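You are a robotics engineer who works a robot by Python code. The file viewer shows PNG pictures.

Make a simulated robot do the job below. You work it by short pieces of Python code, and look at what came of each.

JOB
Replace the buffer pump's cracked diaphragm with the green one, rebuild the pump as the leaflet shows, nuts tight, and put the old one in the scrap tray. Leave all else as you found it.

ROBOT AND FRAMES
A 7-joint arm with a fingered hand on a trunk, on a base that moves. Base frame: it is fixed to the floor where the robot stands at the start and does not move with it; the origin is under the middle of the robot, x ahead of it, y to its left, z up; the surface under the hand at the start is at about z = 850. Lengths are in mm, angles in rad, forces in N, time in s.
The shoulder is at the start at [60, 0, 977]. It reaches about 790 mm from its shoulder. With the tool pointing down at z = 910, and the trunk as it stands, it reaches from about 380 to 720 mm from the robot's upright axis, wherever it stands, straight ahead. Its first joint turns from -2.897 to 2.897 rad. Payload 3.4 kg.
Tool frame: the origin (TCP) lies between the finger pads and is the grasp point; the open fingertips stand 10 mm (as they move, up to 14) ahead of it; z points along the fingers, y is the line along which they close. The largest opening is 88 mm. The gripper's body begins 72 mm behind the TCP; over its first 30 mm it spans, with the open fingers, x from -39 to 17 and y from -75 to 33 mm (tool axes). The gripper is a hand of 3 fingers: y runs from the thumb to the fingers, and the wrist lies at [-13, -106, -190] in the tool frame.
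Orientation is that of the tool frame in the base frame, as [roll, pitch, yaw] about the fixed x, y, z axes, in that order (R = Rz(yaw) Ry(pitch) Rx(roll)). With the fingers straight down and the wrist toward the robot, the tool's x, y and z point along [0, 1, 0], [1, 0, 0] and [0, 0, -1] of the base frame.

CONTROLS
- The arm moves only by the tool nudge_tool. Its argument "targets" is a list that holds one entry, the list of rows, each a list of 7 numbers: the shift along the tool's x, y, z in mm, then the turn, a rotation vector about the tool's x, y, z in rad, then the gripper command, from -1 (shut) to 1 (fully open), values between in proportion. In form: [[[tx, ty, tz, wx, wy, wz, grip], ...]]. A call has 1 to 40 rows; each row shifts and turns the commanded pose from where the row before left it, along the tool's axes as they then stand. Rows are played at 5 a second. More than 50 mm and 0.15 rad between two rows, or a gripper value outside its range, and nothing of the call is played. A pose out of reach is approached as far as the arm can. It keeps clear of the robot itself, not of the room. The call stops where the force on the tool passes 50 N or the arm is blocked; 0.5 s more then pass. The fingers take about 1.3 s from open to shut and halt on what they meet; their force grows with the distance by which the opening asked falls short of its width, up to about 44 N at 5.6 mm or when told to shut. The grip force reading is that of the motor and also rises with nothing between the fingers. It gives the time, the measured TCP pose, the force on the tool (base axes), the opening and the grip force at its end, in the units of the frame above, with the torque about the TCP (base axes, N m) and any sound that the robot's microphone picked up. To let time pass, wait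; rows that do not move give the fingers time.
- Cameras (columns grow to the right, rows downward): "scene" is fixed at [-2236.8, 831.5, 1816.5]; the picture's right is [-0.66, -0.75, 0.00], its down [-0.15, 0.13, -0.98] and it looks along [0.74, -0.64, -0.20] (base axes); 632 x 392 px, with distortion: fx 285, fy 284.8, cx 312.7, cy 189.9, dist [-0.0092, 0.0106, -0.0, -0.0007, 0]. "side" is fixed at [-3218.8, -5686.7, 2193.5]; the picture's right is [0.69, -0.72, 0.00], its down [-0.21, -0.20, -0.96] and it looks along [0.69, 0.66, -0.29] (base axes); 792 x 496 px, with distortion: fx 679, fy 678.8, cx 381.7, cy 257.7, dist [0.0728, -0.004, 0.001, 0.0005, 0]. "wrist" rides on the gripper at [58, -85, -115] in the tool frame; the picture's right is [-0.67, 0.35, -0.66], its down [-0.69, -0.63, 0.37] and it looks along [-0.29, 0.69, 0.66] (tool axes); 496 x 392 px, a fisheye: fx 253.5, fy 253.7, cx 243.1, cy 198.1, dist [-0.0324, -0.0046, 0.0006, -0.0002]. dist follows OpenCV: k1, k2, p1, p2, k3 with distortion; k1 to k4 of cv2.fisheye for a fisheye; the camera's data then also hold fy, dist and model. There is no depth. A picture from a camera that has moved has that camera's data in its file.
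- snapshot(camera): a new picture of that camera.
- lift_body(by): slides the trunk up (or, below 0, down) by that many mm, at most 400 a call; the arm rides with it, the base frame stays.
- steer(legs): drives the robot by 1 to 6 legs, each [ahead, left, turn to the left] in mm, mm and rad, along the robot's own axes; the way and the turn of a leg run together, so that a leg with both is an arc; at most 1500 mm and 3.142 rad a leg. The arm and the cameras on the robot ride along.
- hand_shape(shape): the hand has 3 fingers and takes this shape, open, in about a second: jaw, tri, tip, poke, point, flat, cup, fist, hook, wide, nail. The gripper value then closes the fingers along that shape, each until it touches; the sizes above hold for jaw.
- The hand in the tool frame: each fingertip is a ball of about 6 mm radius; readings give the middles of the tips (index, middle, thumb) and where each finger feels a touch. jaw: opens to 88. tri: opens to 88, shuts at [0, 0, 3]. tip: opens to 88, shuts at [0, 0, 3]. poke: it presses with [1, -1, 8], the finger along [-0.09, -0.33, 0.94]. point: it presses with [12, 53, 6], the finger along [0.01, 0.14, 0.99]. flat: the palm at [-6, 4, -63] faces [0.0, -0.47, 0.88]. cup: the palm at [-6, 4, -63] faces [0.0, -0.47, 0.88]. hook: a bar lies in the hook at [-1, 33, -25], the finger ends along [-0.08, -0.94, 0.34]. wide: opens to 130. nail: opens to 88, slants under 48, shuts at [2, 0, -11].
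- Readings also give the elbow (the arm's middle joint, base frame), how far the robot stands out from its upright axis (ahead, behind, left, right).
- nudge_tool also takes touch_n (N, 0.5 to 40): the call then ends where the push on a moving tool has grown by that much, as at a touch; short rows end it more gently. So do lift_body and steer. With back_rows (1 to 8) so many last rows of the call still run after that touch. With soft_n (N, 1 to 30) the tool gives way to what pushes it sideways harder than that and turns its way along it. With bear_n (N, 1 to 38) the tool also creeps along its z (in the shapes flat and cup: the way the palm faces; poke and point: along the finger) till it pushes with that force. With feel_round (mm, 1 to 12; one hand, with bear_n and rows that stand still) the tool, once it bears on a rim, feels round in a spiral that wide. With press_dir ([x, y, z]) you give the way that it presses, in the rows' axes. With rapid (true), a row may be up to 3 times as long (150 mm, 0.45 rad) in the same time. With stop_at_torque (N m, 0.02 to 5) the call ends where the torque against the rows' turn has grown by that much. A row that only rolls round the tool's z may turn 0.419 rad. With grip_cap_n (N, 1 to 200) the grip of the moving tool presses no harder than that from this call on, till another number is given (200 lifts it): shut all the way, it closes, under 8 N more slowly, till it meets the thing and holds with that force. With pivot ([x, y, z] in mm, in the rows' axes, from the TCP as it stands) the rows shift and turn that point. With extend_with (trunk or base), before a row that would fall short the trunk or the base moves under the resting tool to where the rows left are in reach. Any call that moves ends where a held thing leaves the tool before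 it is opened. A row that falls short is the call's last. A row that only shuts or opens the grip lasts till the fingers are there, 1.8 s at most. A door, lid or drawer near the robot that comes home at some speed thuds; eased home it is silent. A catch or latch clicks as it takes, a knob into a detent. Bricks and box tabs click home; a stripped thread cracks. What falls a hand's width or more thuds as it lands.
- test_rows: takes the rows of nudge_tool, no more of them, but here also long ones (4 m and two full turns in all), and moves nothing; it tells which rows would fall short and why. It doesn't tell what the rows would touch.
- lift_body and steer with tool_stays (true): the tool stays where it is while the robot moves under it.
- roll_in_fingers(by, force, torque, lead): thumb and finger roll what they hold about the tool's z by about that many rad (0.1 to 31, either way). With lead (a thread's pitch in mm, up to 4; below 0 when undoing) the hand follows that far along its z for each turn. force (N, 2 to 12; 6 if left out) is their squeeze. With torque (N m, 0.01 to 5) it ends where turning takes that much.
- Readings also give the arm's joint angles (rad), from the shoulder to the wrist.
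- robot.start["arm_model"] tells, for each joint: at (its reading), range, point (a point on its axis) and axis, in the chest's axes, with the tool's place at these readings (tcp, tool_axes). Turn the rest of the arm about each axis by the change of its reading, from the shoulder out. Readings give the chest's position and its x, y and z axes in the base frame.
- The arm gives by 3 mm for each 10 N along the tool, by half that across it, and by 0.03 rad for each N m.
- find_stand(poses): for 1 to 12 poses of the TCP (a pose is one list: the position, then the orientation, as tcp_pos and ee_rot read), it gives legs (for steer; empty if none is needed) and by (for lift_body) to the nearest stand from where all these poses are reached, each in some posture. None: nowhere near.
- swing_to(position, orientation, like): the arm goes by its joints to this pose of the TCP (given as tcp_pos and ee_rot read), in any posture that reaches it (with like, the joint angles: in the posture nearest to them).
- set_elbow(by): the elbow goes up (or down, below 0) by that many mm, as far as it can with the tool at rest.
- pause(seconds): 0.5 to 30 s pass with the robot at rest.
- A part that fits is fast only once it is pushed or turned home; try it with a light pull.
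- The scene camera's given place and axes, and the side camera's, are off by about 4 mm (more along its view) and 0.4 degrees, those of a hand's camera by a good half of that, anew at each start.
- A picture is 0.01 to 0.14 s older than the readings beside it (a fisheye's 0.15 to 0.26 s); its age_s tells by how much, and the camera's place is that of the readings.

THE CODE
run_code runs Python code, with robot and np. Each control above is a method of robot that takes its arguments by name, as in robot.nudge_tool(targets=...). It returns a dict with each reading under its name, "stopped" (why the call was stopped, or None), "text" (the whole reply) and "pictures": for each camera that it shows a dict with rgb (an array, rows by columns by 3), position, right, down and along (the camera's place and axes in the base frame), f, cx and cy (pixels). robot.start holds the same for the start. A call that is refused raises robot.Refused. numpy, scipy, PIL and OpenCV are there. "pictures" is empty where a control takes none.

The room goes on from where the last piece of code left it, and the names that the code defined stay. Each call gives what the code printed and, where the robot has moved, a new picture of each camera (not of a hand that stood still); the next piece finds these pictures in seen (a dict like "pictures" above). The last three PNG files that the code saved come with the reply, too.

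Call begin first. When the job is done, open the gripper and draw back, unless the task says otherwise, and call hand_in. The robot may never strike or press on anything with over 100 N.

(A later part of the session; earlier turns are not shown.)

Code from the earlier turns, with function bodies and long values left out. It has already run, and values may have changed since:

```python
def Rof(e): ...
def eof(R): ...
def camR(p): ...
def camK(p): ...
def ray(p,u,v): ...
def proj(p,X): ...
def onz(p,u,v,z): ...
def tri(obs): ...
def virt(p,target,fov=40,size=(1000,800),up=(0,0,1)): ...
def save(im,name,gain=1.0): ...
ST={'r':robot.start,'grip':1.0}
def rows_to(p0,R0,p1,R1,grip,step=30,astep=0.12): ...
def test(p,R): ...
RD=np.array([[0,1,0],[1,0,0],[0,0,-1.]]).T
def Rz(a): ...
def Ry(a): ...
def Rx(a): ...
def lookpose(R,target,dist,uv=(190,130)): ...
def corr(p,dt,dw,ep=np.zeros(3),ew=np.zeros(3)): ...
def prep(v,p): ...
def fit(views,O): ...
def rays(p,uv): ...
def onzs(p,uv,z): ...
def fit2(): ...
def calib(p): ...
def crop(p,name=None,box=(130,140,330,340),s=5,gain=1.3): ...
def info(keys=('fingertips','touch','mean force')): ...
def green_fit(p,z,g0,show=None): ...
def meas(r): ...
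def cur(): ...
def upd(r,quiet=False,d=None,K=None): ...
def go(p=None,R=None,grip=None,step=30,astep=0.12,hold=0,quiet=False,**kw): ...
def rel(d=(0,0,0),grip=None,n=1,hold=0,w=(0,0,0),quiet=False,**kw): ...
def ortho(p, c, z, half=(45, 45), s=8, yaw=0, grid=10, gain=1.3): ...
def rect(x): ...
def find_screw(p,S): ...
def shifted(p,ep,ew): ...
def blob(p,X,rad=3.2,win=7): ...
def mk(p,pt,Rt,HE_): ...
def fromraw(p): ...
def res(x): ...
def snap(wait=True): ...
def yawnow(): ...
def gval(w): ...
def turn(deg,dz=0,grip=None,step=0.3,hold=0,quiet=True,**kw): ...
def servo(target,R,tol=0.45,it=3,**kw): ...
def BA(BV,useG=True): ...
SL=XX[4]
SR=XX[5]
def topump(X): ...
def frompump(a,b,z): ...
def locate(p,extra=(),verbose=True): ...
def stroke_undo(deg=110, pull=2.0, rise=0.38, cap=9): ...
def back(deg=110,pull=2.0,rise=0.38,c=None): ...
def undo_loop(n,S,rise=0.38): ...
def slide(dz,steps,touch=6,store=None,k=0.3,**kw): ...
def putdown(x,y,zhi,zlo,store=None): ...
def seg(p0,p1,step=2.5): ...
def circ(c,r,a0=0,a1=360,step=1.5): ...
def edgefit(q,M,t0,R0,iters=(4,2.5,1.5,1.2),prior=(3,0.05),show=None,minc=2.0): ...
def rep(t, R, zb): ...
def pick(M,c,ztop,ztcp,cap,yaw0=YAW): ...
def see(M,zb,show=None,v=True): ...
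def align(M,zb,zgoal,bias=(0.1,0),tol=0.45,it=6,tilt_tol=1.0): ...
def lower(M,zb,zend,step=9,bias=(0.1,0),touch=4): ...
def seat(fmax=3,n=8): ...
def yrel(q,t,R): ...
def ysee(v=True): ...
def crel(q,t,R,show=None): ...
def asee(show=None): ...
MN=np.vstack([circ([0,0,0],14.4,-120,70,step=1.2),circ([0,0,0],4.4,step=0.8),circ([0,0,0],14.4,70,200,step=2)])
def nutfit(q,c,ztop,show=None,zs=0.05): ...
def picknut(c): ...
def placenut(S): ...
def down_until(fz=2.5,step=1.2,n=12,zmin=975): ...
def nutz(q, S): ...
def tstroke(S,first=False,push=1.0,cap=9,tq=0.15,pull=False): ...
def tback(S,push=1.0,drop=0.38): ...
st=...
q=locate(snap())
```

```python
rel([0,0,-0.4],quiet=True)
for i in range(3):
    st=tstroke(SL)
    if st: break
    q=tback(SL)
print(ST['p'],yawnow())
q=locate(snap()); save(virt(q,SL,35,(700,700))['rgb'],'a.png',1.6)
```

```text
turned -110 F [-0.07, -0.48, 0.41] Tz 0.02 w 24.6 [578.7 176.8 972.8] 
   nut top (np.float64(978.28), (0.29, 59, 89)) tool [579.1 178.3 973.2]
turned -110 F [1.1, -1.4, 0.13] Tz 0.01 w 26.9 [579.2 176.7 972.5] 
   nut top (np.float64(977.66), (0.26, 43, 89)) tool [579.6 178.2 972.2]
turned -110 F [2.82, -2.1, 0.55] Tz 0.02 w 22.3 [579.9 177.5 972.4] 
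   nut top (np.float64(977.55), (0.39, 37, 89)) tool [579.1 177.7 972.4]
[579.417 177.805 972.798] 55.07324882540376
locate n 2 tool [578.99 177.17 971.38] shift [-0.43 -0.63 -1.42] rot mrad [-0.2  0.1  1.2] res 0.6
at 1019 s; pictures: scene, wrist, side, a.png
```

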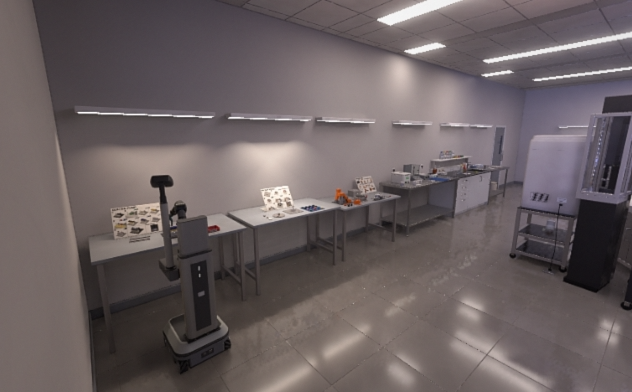

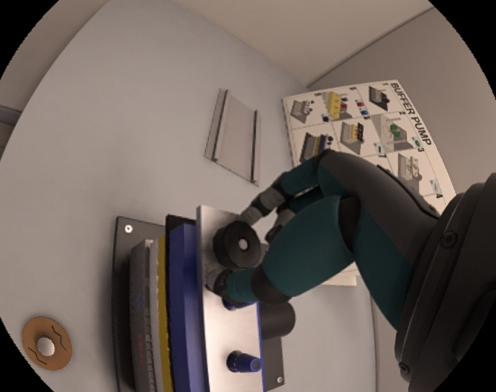

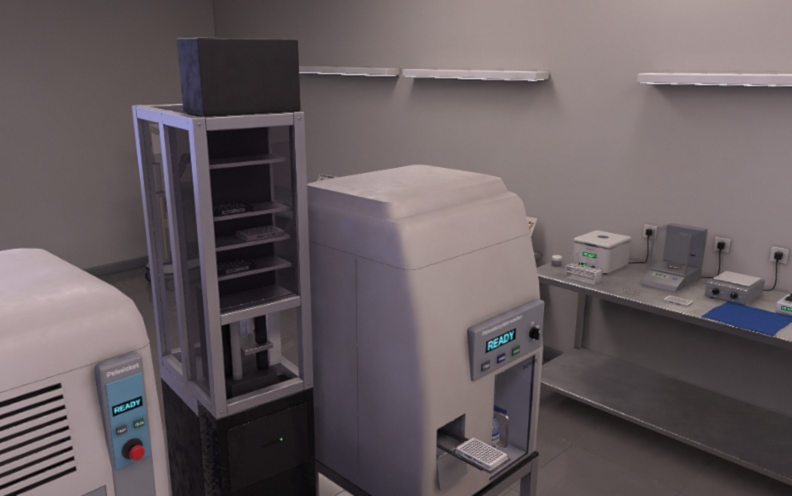

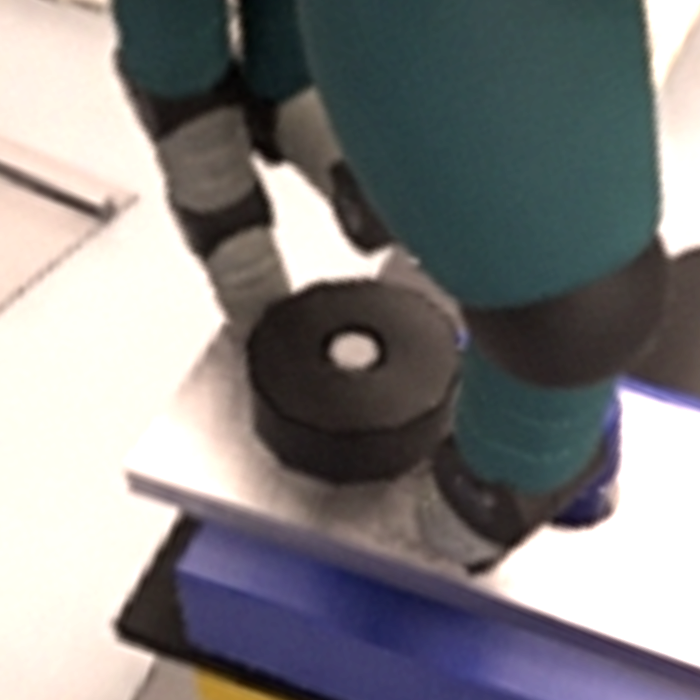

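```python
rel([0,0,1.5],quiet=True)
for i in range(2):
    st=tstroke(SL,push=0.6)
    if st: break
    q=tback(SL,push=0.6,drop=0.1)
print(ST['p'],yawnow())
q=locate(snap()); save(virt(q,SL,35,(700,700))['rgb'],'a.png',1.6)
```

```text
turned -110 F [2.24, 1.19, 0.04] Tz 0.04 w 26.9 [579.2 178.  973.5] 
   nut top (np.float64(976.8), (0.27, 35, 89)) tool [578.9 177.5 973.6]
turned -76 F [2.4, 0.0, 1.1] Tz 0.14 w 24.2 [579.5 178.4 973.9] stopped in row 9: the torque grew by the amount asked; the commanded pose is now the measured one
[579.5 178.4 973.9] -20.614177836660296
locate n 3 tool [580.03 177.98 973.38] shift [ 0.53 -0.42 -0.52] rot mrad [ 0.9 -0.8  0.3] res 0.9
at 1034 s; pictures: scene, wrist, side, a.png
```

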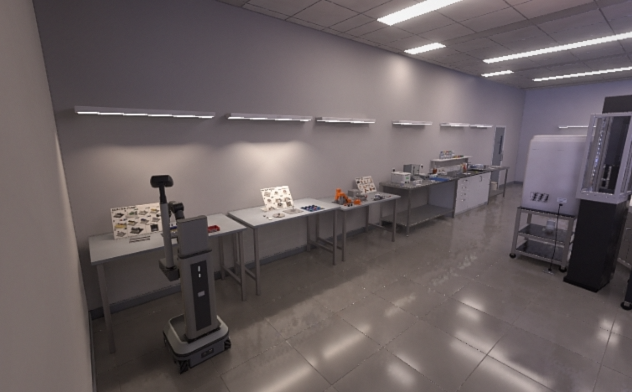

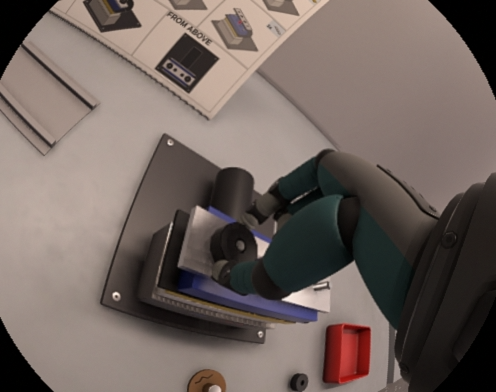

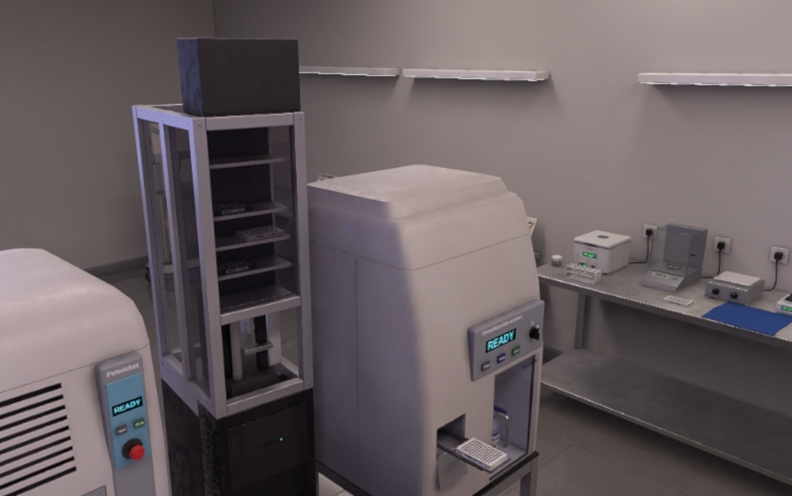

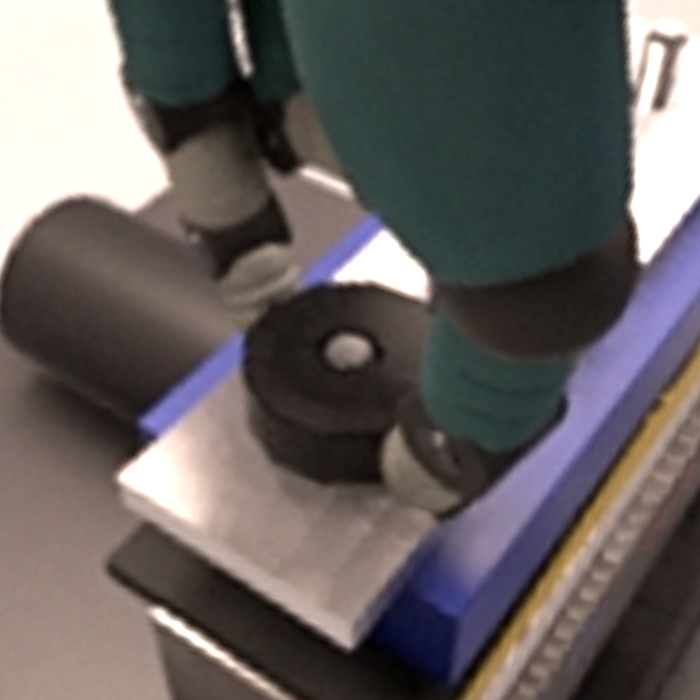

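```python
print(ST['r']['text'])
rel(grip=gval(40),quiet=True)
q=locate(snap()); print(nutz(q,SL))
rel([0,0,42],n=4,hold=1)
go([500,0,1015],RD,step=25)
picknut([465.8,-49.3])
```

```text
t: 1033.2
tcp_pos: [579.5, 178.4, 973.9]
ee_rot: [3.14, 0.01, 1.211]
wrist_force: [2.4, 0.0, 1.1]
torque: [0.01, 0.01, 0.14]
grip_width: 24.2
finger_force: 9.0
shape: tip
fingertips: [[0.3, 16.8, 2.6], [-7.6, -2.2, -48.9], [-0.9, -18.4, 2.1]]
touch: [[-1.3, 14.9, 3.2], -, [0.2, -15.1, 2.0]]
joint angles: [-0.358, 0.168, -0.318, 1.724, -0.326, 0.686, 0.614]
elbow: [169.9, 191.8, 1229.0]
joints allow a turn about the tool's z of: [1.745, -2.269]
trunk travel left (down, up): [-449.0, 141.0]
robot x, y, heading: [36.0, 174.3, 0.001]
stands out: [584.0, 250.0, 258.0, 256.0]
chest position: [37.5, 176.9, 975.4]
chest axes: [[1.0, 0.0024, -0.0001], [-0.0024, 1.0, -0.0006], [0.0001, 0.0006, 1.0]]
stopped in row 9: the torque grew by the amount asked; the commanded pose is now the measured one
locate n 3 tool [579.5  178.76 973.2 ] shift [ 0.09  0.21 -0.67] rot mrad [ 1.  -0.5 -0.4] res 0.8
(np.float64(976.28), (0.25, 38, 89))
est [ 578.8  178.4 1016.3] meas [ 577.5  178.  1017.2] rotdeg [ -0.48  -0.06 -20.73] F [0.4, 0.6, -0.2] T [-0.02, -0.02, 0.01] w 39.7 ff 0.0 
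est [ 499.8    0.1 1014.4] meas [ 499.6    0.1 1013.9] rotdeg [ 0.46  0.09 -0.05] F [0.2, 0.5, 0.2] T [0.02, 0.04, 0.01] w 39.7 ff 0.0 
est [466.1 -49.2 959.8] meas [466.3 -49.2 959.6] rotdeg [-0.46  0.15 -0.05] F [0.6, 0.1, -0.7] T [0.0, 0.01, 0.0] w 43.7 ff 0.0 
est [466.1 -48.8 877.1] meas [466.3 -48.4 877.1] rotdeg [-0.06 -0.32  0.07] F [-0.1, 0.0, 0.1] T [0.01, 0.03, -0.04] w 43.7 ff 0.0 
nut [465.32 -49.86 865.7 ] (0.2, 65, 89)
est [465.6 -50.1 863.4] meas [466.3 -50.8 864.3] rotdeg [0.46 0.15 0.01] F [0.0, 0.1, -0.4] T [0.03, -0.01, -0.01] w 43.7 ff 0.1 
err [-1.67  1.82 -0.4 ] (0.29, 63, 89)
err [ 0.03  0.4  -0.56] (0.21, 67, 89)
est [464.7 -49.9 863.9] meas [465.2 -51.2 864.6] rotdeg [0.46 0.15 0.01] F [-0.1, 0.1, -0.02] T [0.0, -0.05, -0.02] w 21.4 ff 8.6 
    mean force: [-0.1, 0.1, -0.02]
    fingertips: [[0.8, 15.6, 4.0], [-7.1, -3.0, -47.2], [0.0, -18.9, 1.5]]
    touch: [[0.5, 12.8, 3.1], -, [-1.2, -15.9, 2.7]]
est [464.8 -50.1 889. ] meas [465.  -50.4 889.4] rotdeg [0.46 0.15 0.01] F [-0.38, 0.08, 0.11] T [-0.01, 0.01, 0.04] w 21.3 ff 9.5 
    mean force: [-0.38, 0.08, 0.11]
    fingertips: [[0.8, 15.6, 4.0], [-6.4, -3.5, -48.5], [0.0, -18.9, 1.5]]
    touch: [[0.2, 13.1, 3.7], -, [-0.8, -14.7, 2.0]]
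inhand [-0.77  0.44  2.59] (0.21, 60, 89)
at 1050 s; pictures: scene, wrist, side, a.png
```

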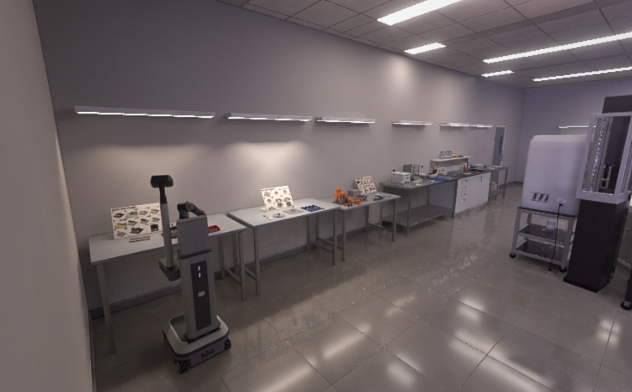

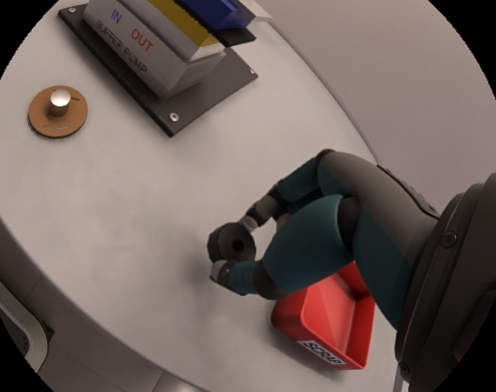

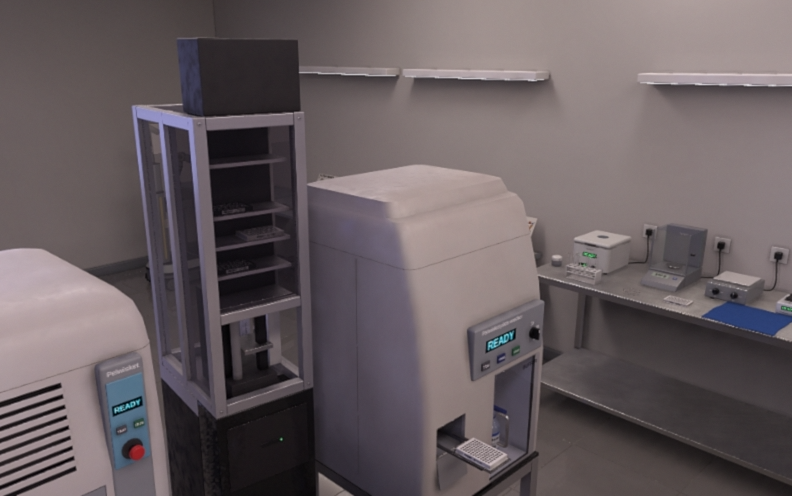

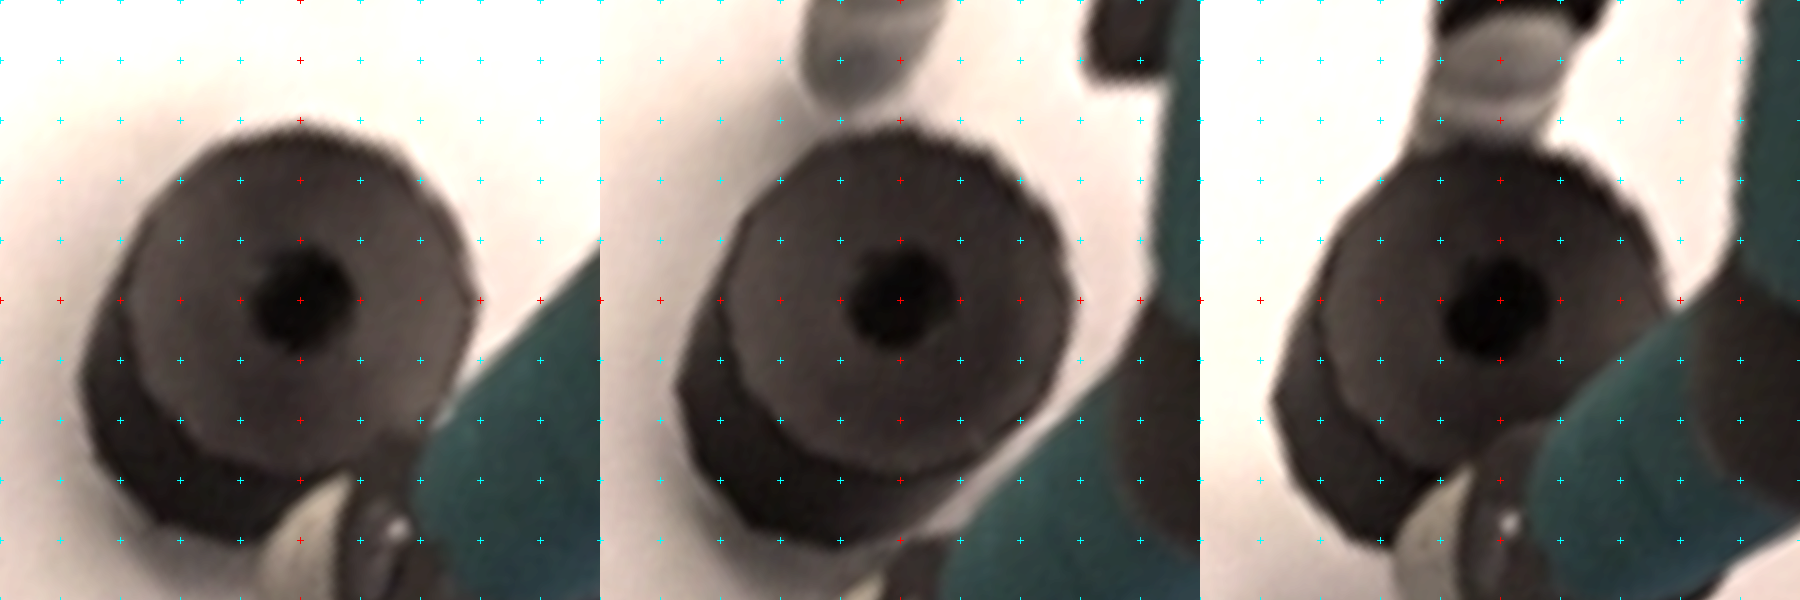

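```python
placenut(SR)
```

```text
est [ 464.4  -49.3 1015.2] meas [ 464.1  -48.7 1015.4] rotdeg [-0.17  0.32 -0.05] F [0.0, -0.6, -0.4] T [-0.02, 0.03, -0.04] w 22.1 ff 9.3 
est [ 576.3   73.9 1014.4] meas [ 576.4   74.3 1013.9] rotdeg [-0.14 -0.25 54.96] F [-0.1, 0.0, -0.9] T [0.01, -0.05, 0.0] w 21.4 ff 9.0 
est [576.4  73.2 993. ] meas [577.   72.8 993.1] rotdeg [-0.42  0.16 54.79] F [0.3, 0.5, 1.0] T [0.0, 0.03, -0.05] w 21.4 ff 9.0 
locate n 4 tool [577.52  73.21 993.  ] shift [ 1.12  0.03 -0.03] rot mrad [ 0.3 -0.6  1.6] res 0.9
  nut off by [ 0.64 -1.21] (0.31, 44, 89) inhand [-0.73 -1.08  2.6 ]
locate n 4 tool [576.61  73.96 993.37] shift [ 0.6   0.08 -0.29] rot mrad [ 0.3 -0.2  1.3] res 1.5
  nut off by [-0.65  0.3 ] (0.45, 39, 89) inhand [-1.12 -0.34  2.58]
locate n 4 tool [578.04  73.26 993.03] shift [ 0.7  -0.22 -0.16] rot mrad [ 0.2 -1.  -0. ] res 1.1
  nut off by [2.38 0.13] (0.35, 55, 89) inhand [0.49 0.2  0.64]
locate n 4 tool [575.84  73.37 993.09] shift [ 0.65 -0.13 -0.01] rot mrad [-0.  -0.8  0.6] res 1.0
  nut off by [-1.32 -0.5 ] (0.48, 39, 89) inhand [-1.01 -0.55  2.59]
locate n 4 tool [577.04  73.38 992.56] shift [ 0.85 -0.41 -0.57] rot mrad [-0.2 -0.1  0.7] res 0.7
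  nut off by [-0.1  -0.62] (0.5, 35, 89) inhand [-0.99 -0.66  2.6 ]
est [577.   73.9 977.6] meas [577.   73.9 977.6] rotdeg [ 0.17  0.19 54.9 ] F [0.2, -0.4, 0.3] T [0.02, -0.02, -0.03] w 20.9 ff 9.0 STOP stopped in row 14: the force on the tool changed by as much as was asked; the commanded po
est [577.   73.9 977.6] meas [577.   73.9 977.7] rotdeg [ 0.14  0.38 55.02] F [0.55, -0.68, -0.24] T [0.0, -0.02, -0.02] w 20.9 ff 9.0 
    mean force: [0.55, -0.68, -0.24]
    fingertips: [[0.0, 16.2, 4.2], [-6.6, -2.4, -48.7], [-1.6, -18.7, 2.1]]
    touch: [[-0.9, 13.6, 3.8], -, [-0.4, -14.9, 2.4]]
locate n 4 tool [577.19  74.05 978.16] shift [0.19 0.15 0.53] rot mrad [-0.1 -0.8 -0.7] res 0.7
  nut off by [0.38 0.27 3.74] (0.42, 42, 89)
at 1067 s; pictures: scene, wrist, side, a.png
```

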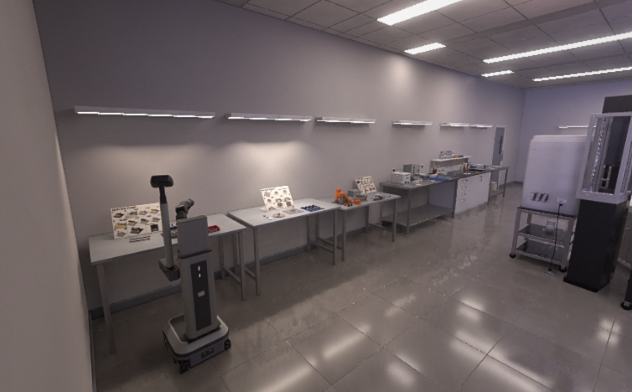

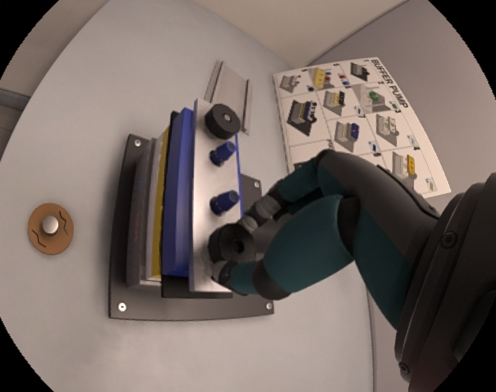

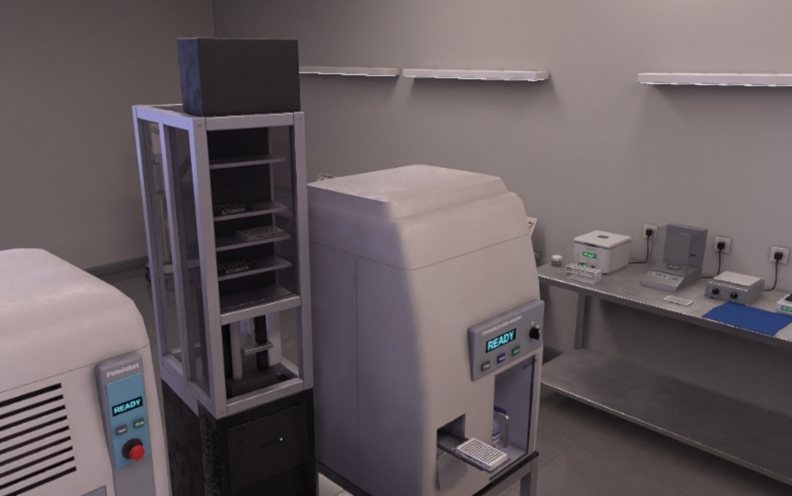

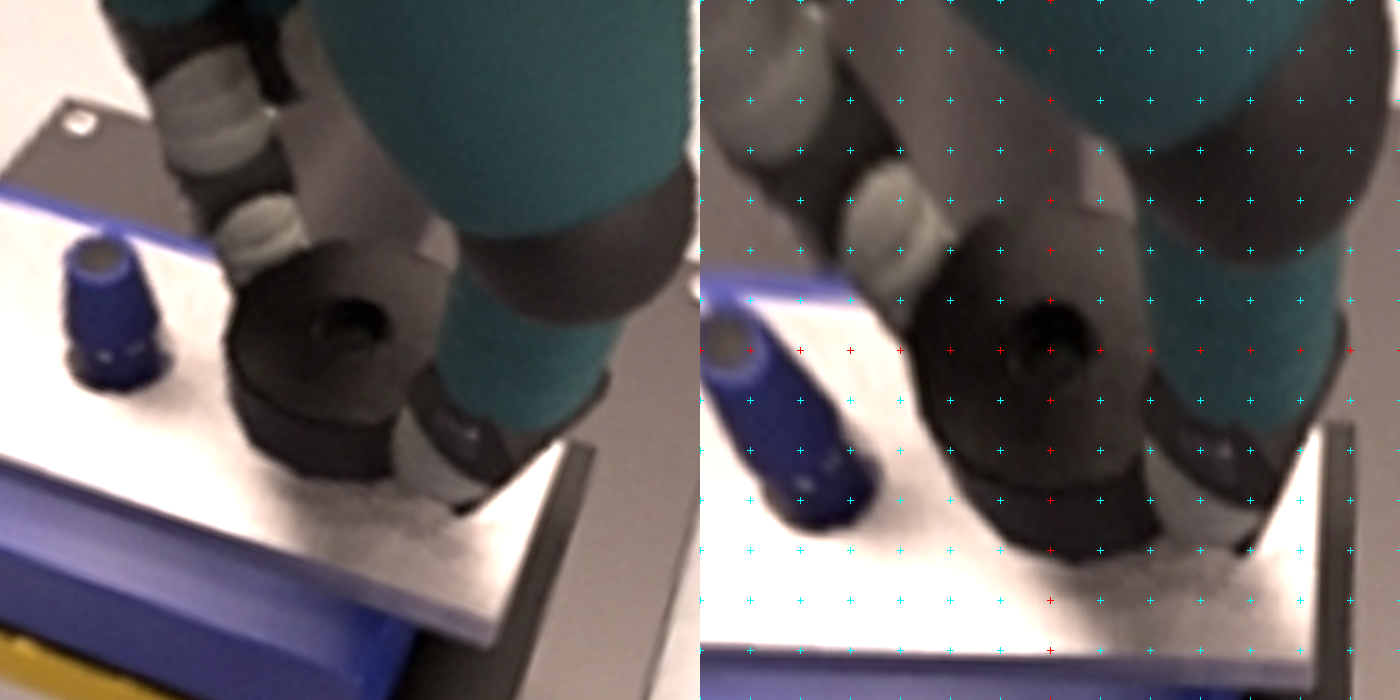

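```python
down_until()
st=tstroke(SR,first=True,pull=True)
q=locate(snap()); print(nutz(q,SR)); save(virt(q,SR,35,(700,700))['rgb'],'a.png',1.6)
```

```text
est [576.9  73.9 976.8] meas [576.7  73.8 977.5] rotdeg [ 0.01  0.24 54.96] F [2.34, -0.08, 0.56] T [0.03, -0.03, 0.03] w 20.7 ff 8.7 
est [577.4  73.9 976.1] meas [577.4  74.1 977.5] rotdeg [ 0.09  0.22 55.02] F [1.65, -0.66, 2.61] T [0.01, -0.01, 0.06] w 20.7 ff 9.0 
turned -110 F [1.23, -3.43, 3.12] Tz 0.07 w 21.2 [576.9  73.8 976.2] 
   pull [0.15, -2.17, -1.76]
locate n 2 tool [576.7   74.04 976.69] shift [-0.2   0.06  0.76] rot mrad [ 0.  -0.2 -0. ] res 0.3
(np.float64(979.37), (0.22, 61, 89))
at 1073 s; pictures: scene, wrist, side, a.png
```

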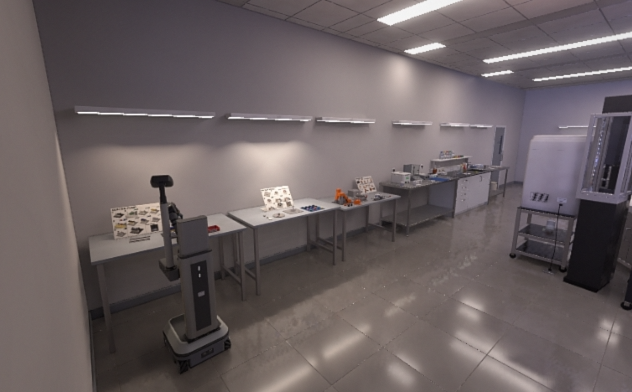

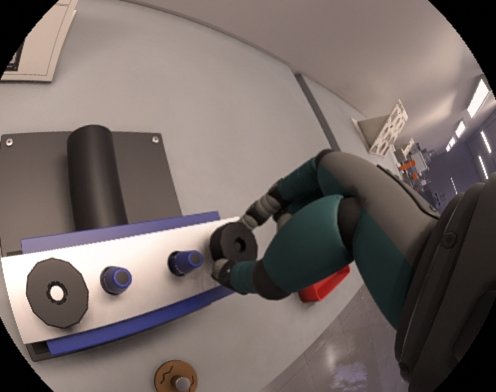

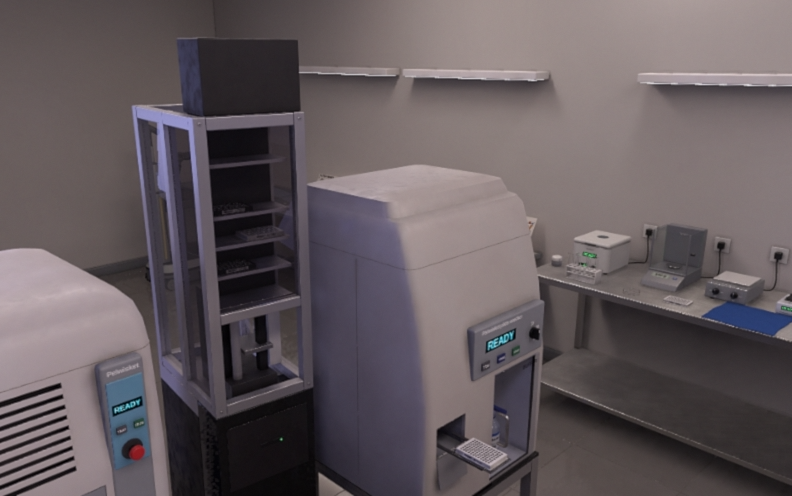

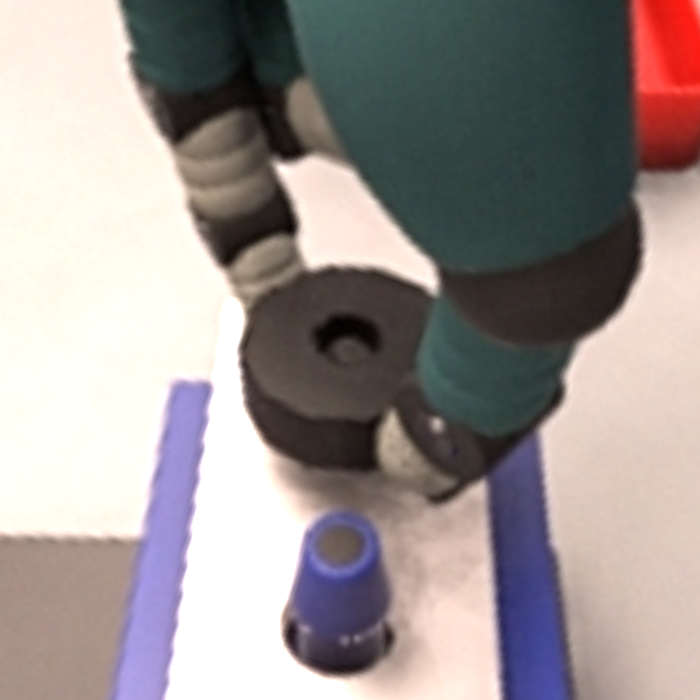

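```python
q=tback(SR)
st=tstroke(SR,pull=True)
for i in range(4):
    if st: break
    q=tback(SR)
    st=tstroke(SR)
if not st: q=tback(SR)
print(ST['p'],yawnow())
q=locate(snap()); save(virt(q,SR,35,(700,700))['rgb'],'a.png',1.6)
```

```text
nut top (np.float64(979.5), (0.21, 67, 89)) tool [576.3  74.1 976.9]
turned -110 F [0.79, -1.84, -0.08] Tz 0.02 w 24.8 [575.7  73.7 976.4] 
   pull [0.28, -1.47, -3.11]
   nut top (np.float64(979.62), (0.28, 64, 89)) tool [576.2  74.5 976.6]
turned -110 F [2.74, -0.29, 0.94] Tz 0.0 w 23.5 [575.6  73.7 976.1] 
   nut top (np.float64(979.05), (0.29, 65, 89)) tool [575.8  74.3 976.2]
turned -110 F [-1.17, -2.37, -0.01] Tz 0.04 w 23.8 [577.1  72.2 974.6] 
   nut top (np.float64(977.95), (0.28, 61, 89)) tool [576.5  73.2 974.5]
turned -110 F [1.14, -1.83, 1.85] Tz 0.04 w 26.3 [576.2  73.5 975.4] 
   nut top (np.float64(978.23), (0.19, 69, 89)) tool [576.3  74.9 974.7]
turned -109 F [3.73, 1.54, 0.11] Tz 0.01 w 24.1 [575.9  73.6 974.4] 
   nut top (np.float64(977.79), (0.19, 62, 89)) tool [575.6  74.6 974.2]
[575.929  73.866 974.722] 54.900332863594315
locate n 3 tool [576.16  72.87 974.28] shift [ 0.23 -0.99 -0.44] rot mrad [-0.1  0.3 -1.4] res 0.9
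at 1129 s; pictures: scene, wrist, side, a.png
```

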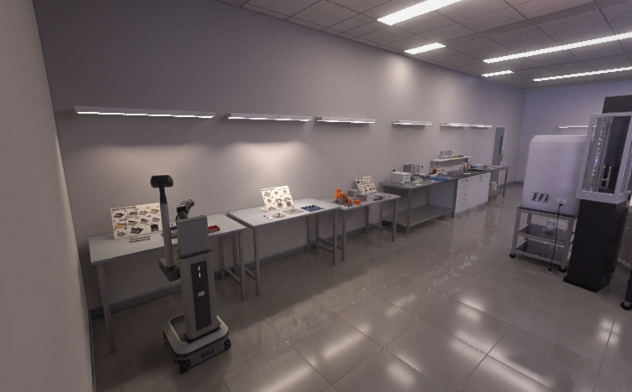

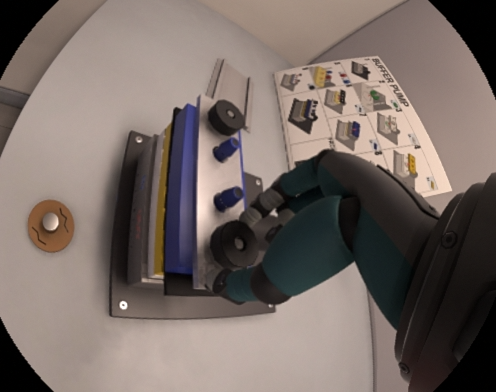

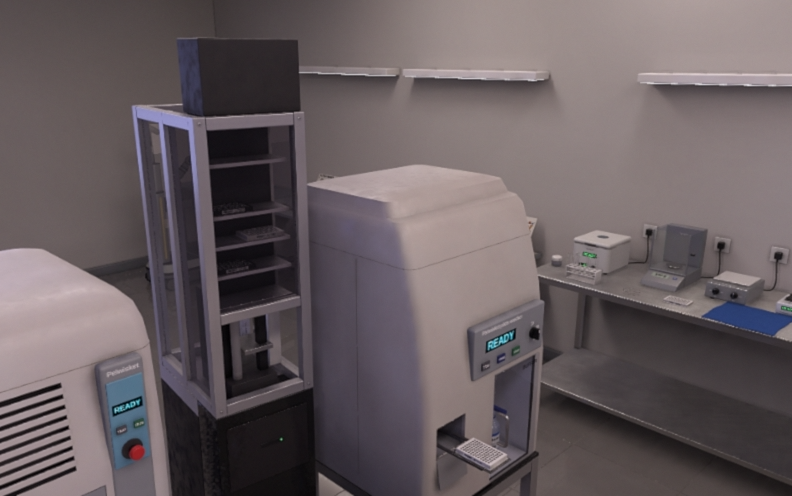

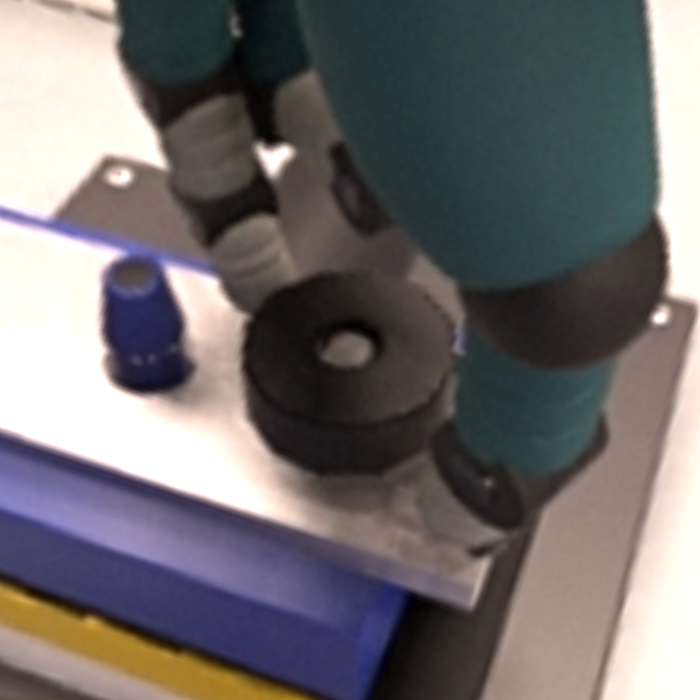

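```python
for i in range(7):
    st=tstroke(SR,push=0.6)
    if st: break
    q=tback(SR,push=0.6,drop=0.15)
print(ST['p'],yawnow())
q=locate(snap()); print(nutz(q,SR)); save(virt(q,SR,35,(700,700))['rgb'],'a.png',1.6)
```

```text
turned -109 F [0.96, -1.83, 0.41] Tz 0.03 w 21.7 [575.9  73.5 974.2] 
   nut top (np.float64(977.64), (0.22, 62, 89)) tool [575.8  74.1 974.4]
turned -110 F [0.11, -1.75, -0.19] Tz 0.01 w 25.8 [576.4  73.6 973.7] 
   nut top (np.float64(976.56), (0.23, 57, 89)) tool [576.5  74.7 973.8]
turned -110 F [2.02, -2.26, 0.04] Tz 0.02 w 24.2 [576.3  73.4 973.4] 
   nut top (np.float64(976.82), (0.21, 42, 89)) tool [575.1  74.1 973.8]
turned -110 F [-0.69, -0.49, 0.17] Tz 0.02 w 22.5 [575.9  73.3 973.8] 
   nut top (np.float64(976.5), (0.19, 46, 89)) tool [577.   73.7 973.4]
turned -110 F [2.31, 0.1, 0.0] Tz 0.15 w 24.4 [576.4  73.2 973.1] 
   nut top (np.float64(975.89), (0.26, 40, 89)) tool [576.2  74.1 973.8]
turned -37 F [0.3, -0.2, 0.8] Tz 0.14 w 21.1 [577.1  72.9 974.5] stopped in row 5: the torque grew by the amount asked; the commanded pose is now the measured one
[577.1  72.9 974.5] 17.601536837541016
locate n 4 tool [577.22  73.63 972.85] shift [ 0.12  0.73 -1.65] rot mrad [-0.  -0.3  0.2] res 0.8
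(np.float64(977.02), (0.24, 43, 89))
at 1179 s; pictures: scene, wrist, side, a.png
```

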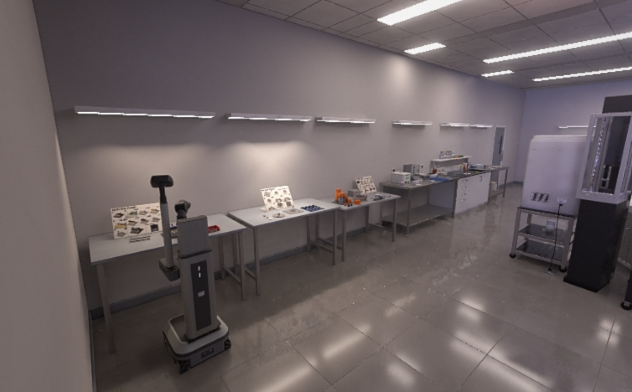

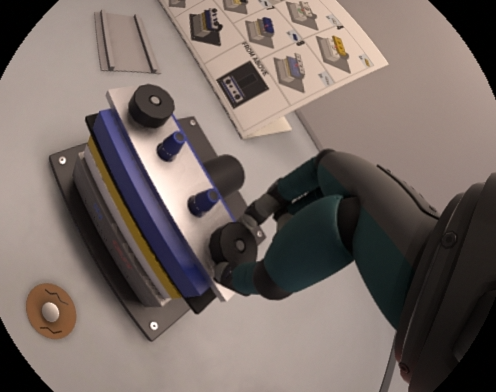

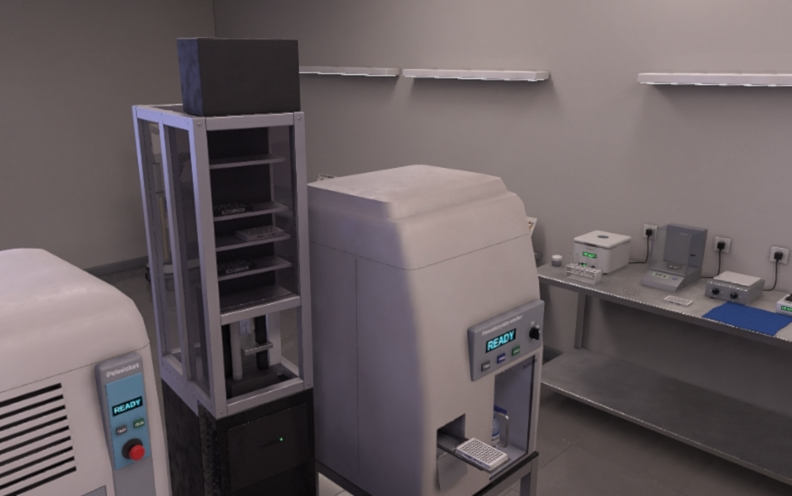

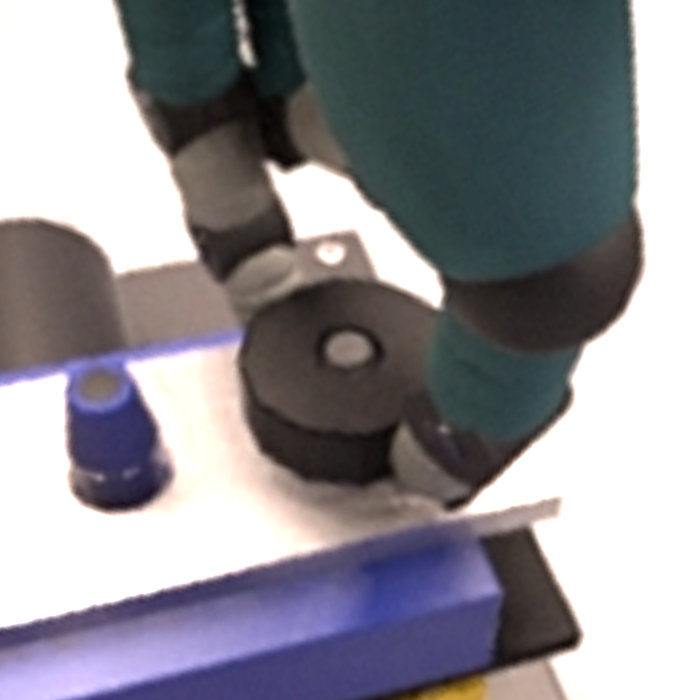

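```python
rel(grip=gval(38),quiet=True)
turn(40-yawnow(),step=0.3,hold=1)
q=locate(snap()); e=np.r_[SR[:2],973.8]-q['ptool']; print(e)
rel(e*0.8,hold=1,quiet=True)
q=locate(snap()); ims=[ortho(q,SR,976.5,(20,20),12,grid=5,gain=2.2)]
r=rel(grip=-1,hold=3,grip_cap_n=14); 
for i in range(8):
    r=turn(-3,step=0.03,hold=3)
    print(i,'yaw %.1f'%yawnow(),'T',r['torque'],'F',r.get('mean force'),'w',r['grip_width'],r['touch'],[l for l in r['text'].split('\n') if 'sound' in l or 'hear' in l])
    if r['torque'][2]>0.2: break
q=locate(snap()); ims.append(ortho(q,SR,976.5,(20,20),12,grid=5,gain=2.2))
save(np.hstack(ims),'a.png')
```

```text
locate n 3 tool [577.08  73.21 972.27] shift [ 0.06 -0.04 -1.22] rot mrad [-0.1 -0.1 -1.3] res 0.5
[-0.928  0.122  1.53 ]
locate n 3 tool [575.84  73.05 973.66] shift [-0.23 -0.6  -0.95] rot mrad [-0.5  0.7 -0.4] res 0.6
est [576.   73.9 974.5] meas [575.8  74.4 974.2] rotdeg [-0.04 -0.74 40.12] F [0.32, 0.0, -0.15] T [0.03, -0.02, 0.0] w 21.4 ff 14.4 
0 yaw 37.4 T [0.01, -0.01, 0.03] F [-0.12, 0.11, 0.13] w 20.8 [[0.2, 14.6, 3.1], None, [-1.2, -14.2, 2.1]] []
1 yaw 34.3 T [0.06, -0.01, 0.05] F [-1.46, 1.22, 0.05] w 20.4 [[-0.6, 13.9, 3.1], None, [-1.3, -14.1, 1.9]] []
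2 yaw 31.2 T [0.03, -0.03, 0.06] F [-0.67, -0.01, -0.15] w 20.3 [[0.3, 13.0, 2.7], None, [-1.9, -13.6, 2.1]] []
3 yaw 28.3 T [0.06, -0.04, 0.12] F [0.43, -0.69, 0.04] w 20.3 [[0.6, 13.2, 2.9], None, [-2.1, -13.6, 1.6]] []
4 yaw 25.3 T [0.0, -0.05, 0.17] F [2.42, -0.08, -1.09] w 20.4 [[0.6, 14.4, 3.4], None, [-2.0, -13.5, 2.1]] []
5 yaw 22.5 T [0.0, -0.01, 0.19] F [1.25, -1.03, -0.13] w 20.4 [[-0.1, 14.0, 3.1], None, [-0.7, -14.5, 2.6]] []
6 yaw 19.4 T [-0.04, -0.01, 0.17] F [0.1, -1.28, -0.28] w 20.4 [[0.3, 12.7, 3.4], None, [0.4, -13.4, 3.1]] []
7 yaw 16.5 T [-0.01, -0.02, 0.26] F [0.26, -0.98, -0.24] w 20.4 [[0.2, 12.9, 3.1], None, [0.1, -13.6, 3.1]] []
locate n 4 tool [576.39  74.28 973.98] shift [ 0.09 -0.65  0.16] rot mrad [-0.4 -0.6 -0.2] res 0.3
at 1195 s; pictures: scene, wrist, side, a.png
```

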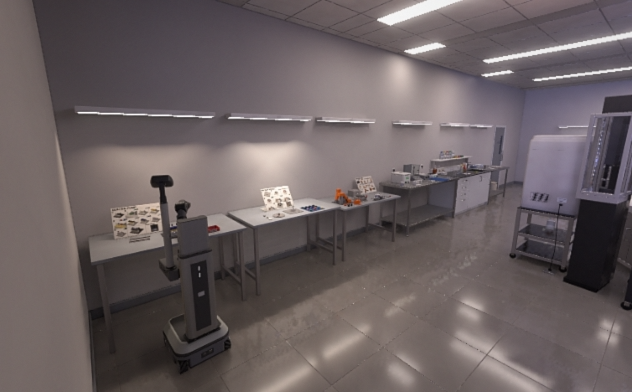

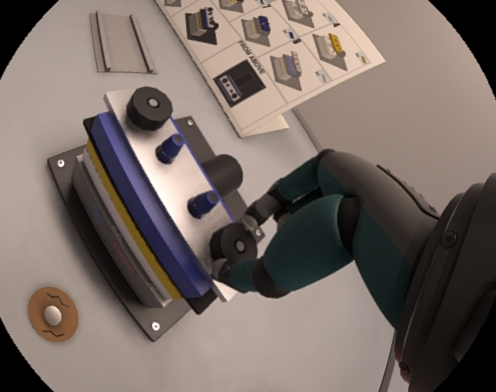

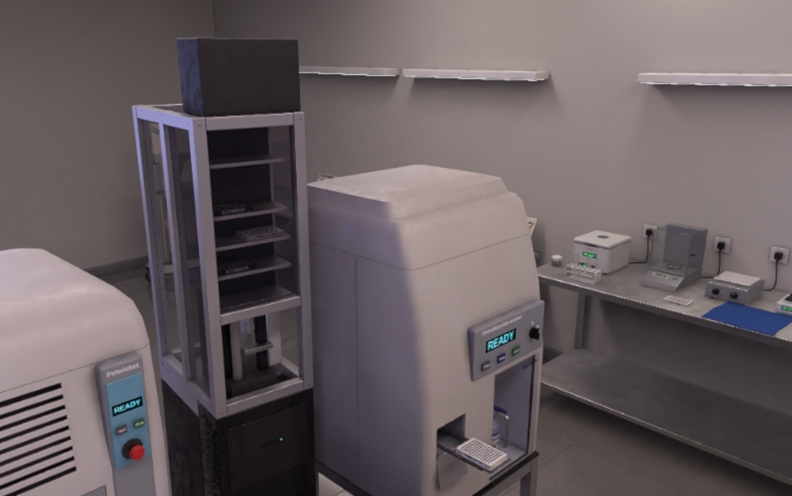

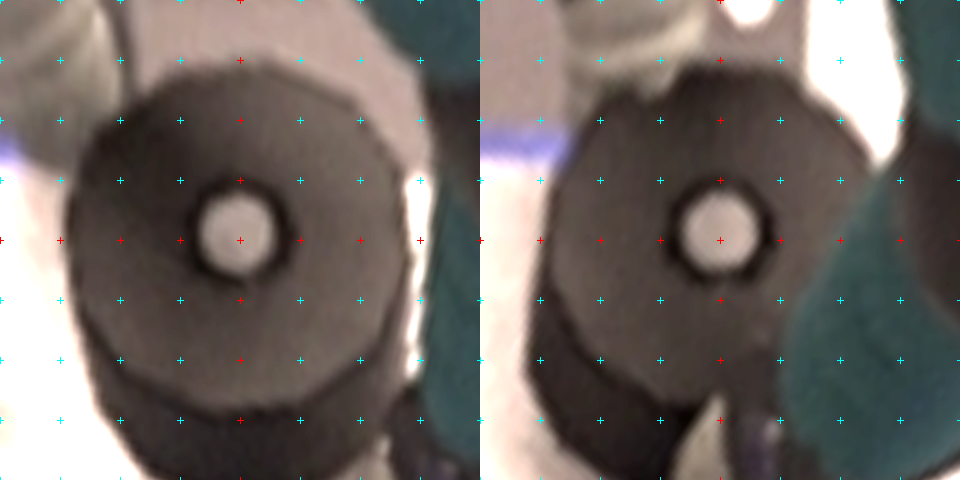

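```python
def nutang(q,S,z=976.5):
    im=ortho(q,S,z,(20,20),12,grid=0,gain=1.0).astype(np.float32).mean(2)
    import scipy.ndimage as ndi
    im=ndi.gaussian_filter(np.log(im+8),2)
    gy,gx=np.gradient(im); c=im.shape[0]/2
    best=[]
    for ph in np.arange(0,30,1.):
        bb=-1
        for dx in np.arange(-1.2,1.21,0.3):
          for dy in np.arange(-1.2,1.21,0.3):
            for ap in (13.8,14.0,14.2):
                a=np.radians(ph+15+30*np.arange(12))[:,None]; t=np.linspace(-3.3,3.3,9)[None]
                X=dx+ap*np.cos(a)-t*np.sin(a); Y=dy+ap*np.sin(a)+t*np.cos(a)
                u=c+12*X; v=c-12*Y
                g=ndi.map_coordinates(gx,[v,u],order=1)*np.cos(a)-ndi.map_coordinates(gy,[v,u],order=1)*np.sin(a)
                s=np.sqrt(np.abs(g)).mean()
                bb=max(bb,s)
        best.append(bb)
    return int(np.argmax(best)),np.round(np.array(best)/max(best),2)
im0=ims[0]
rel(grip=gval(38),quiet=True)
turn(40-yawnow(),step=0.3,hold=1)
q=locate(snap()); e=np.r_[SR[:2],973.8]-q['ptool']; print(e)
save(np.hstack([im0,ortho(q,SR,976.5,(20,20),12,grid=5,gain=2.2)]),'a.png')
try: print(nutang(q,SR))
except Exception as ex: print(ex)
```

```text
locate n 3 tool [576.51  73.85 974.01] shift [ 0.39 -0.53  0.04] rot mrad [ 0.   0.4 -1.3] res 0.7
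[-0.364 -0.515 -0.213]
(10, array([0.95, 0.95, 0.96, 0.96, 0.96, 0.97, 0.98, 0.98, 0.99, 0.99, 1.  , 1.  , 1.  , 1.  , 0.99, 0.99, 0.98, 0.96, 0.96, 0.95, 0.94, 0.94, 0.94, 0.94, 0.94,
       0.94, 0.94, 0.94, 0.94, 0.95]))
at 1198 s; pictures: scene, wrist, side, a.png
```

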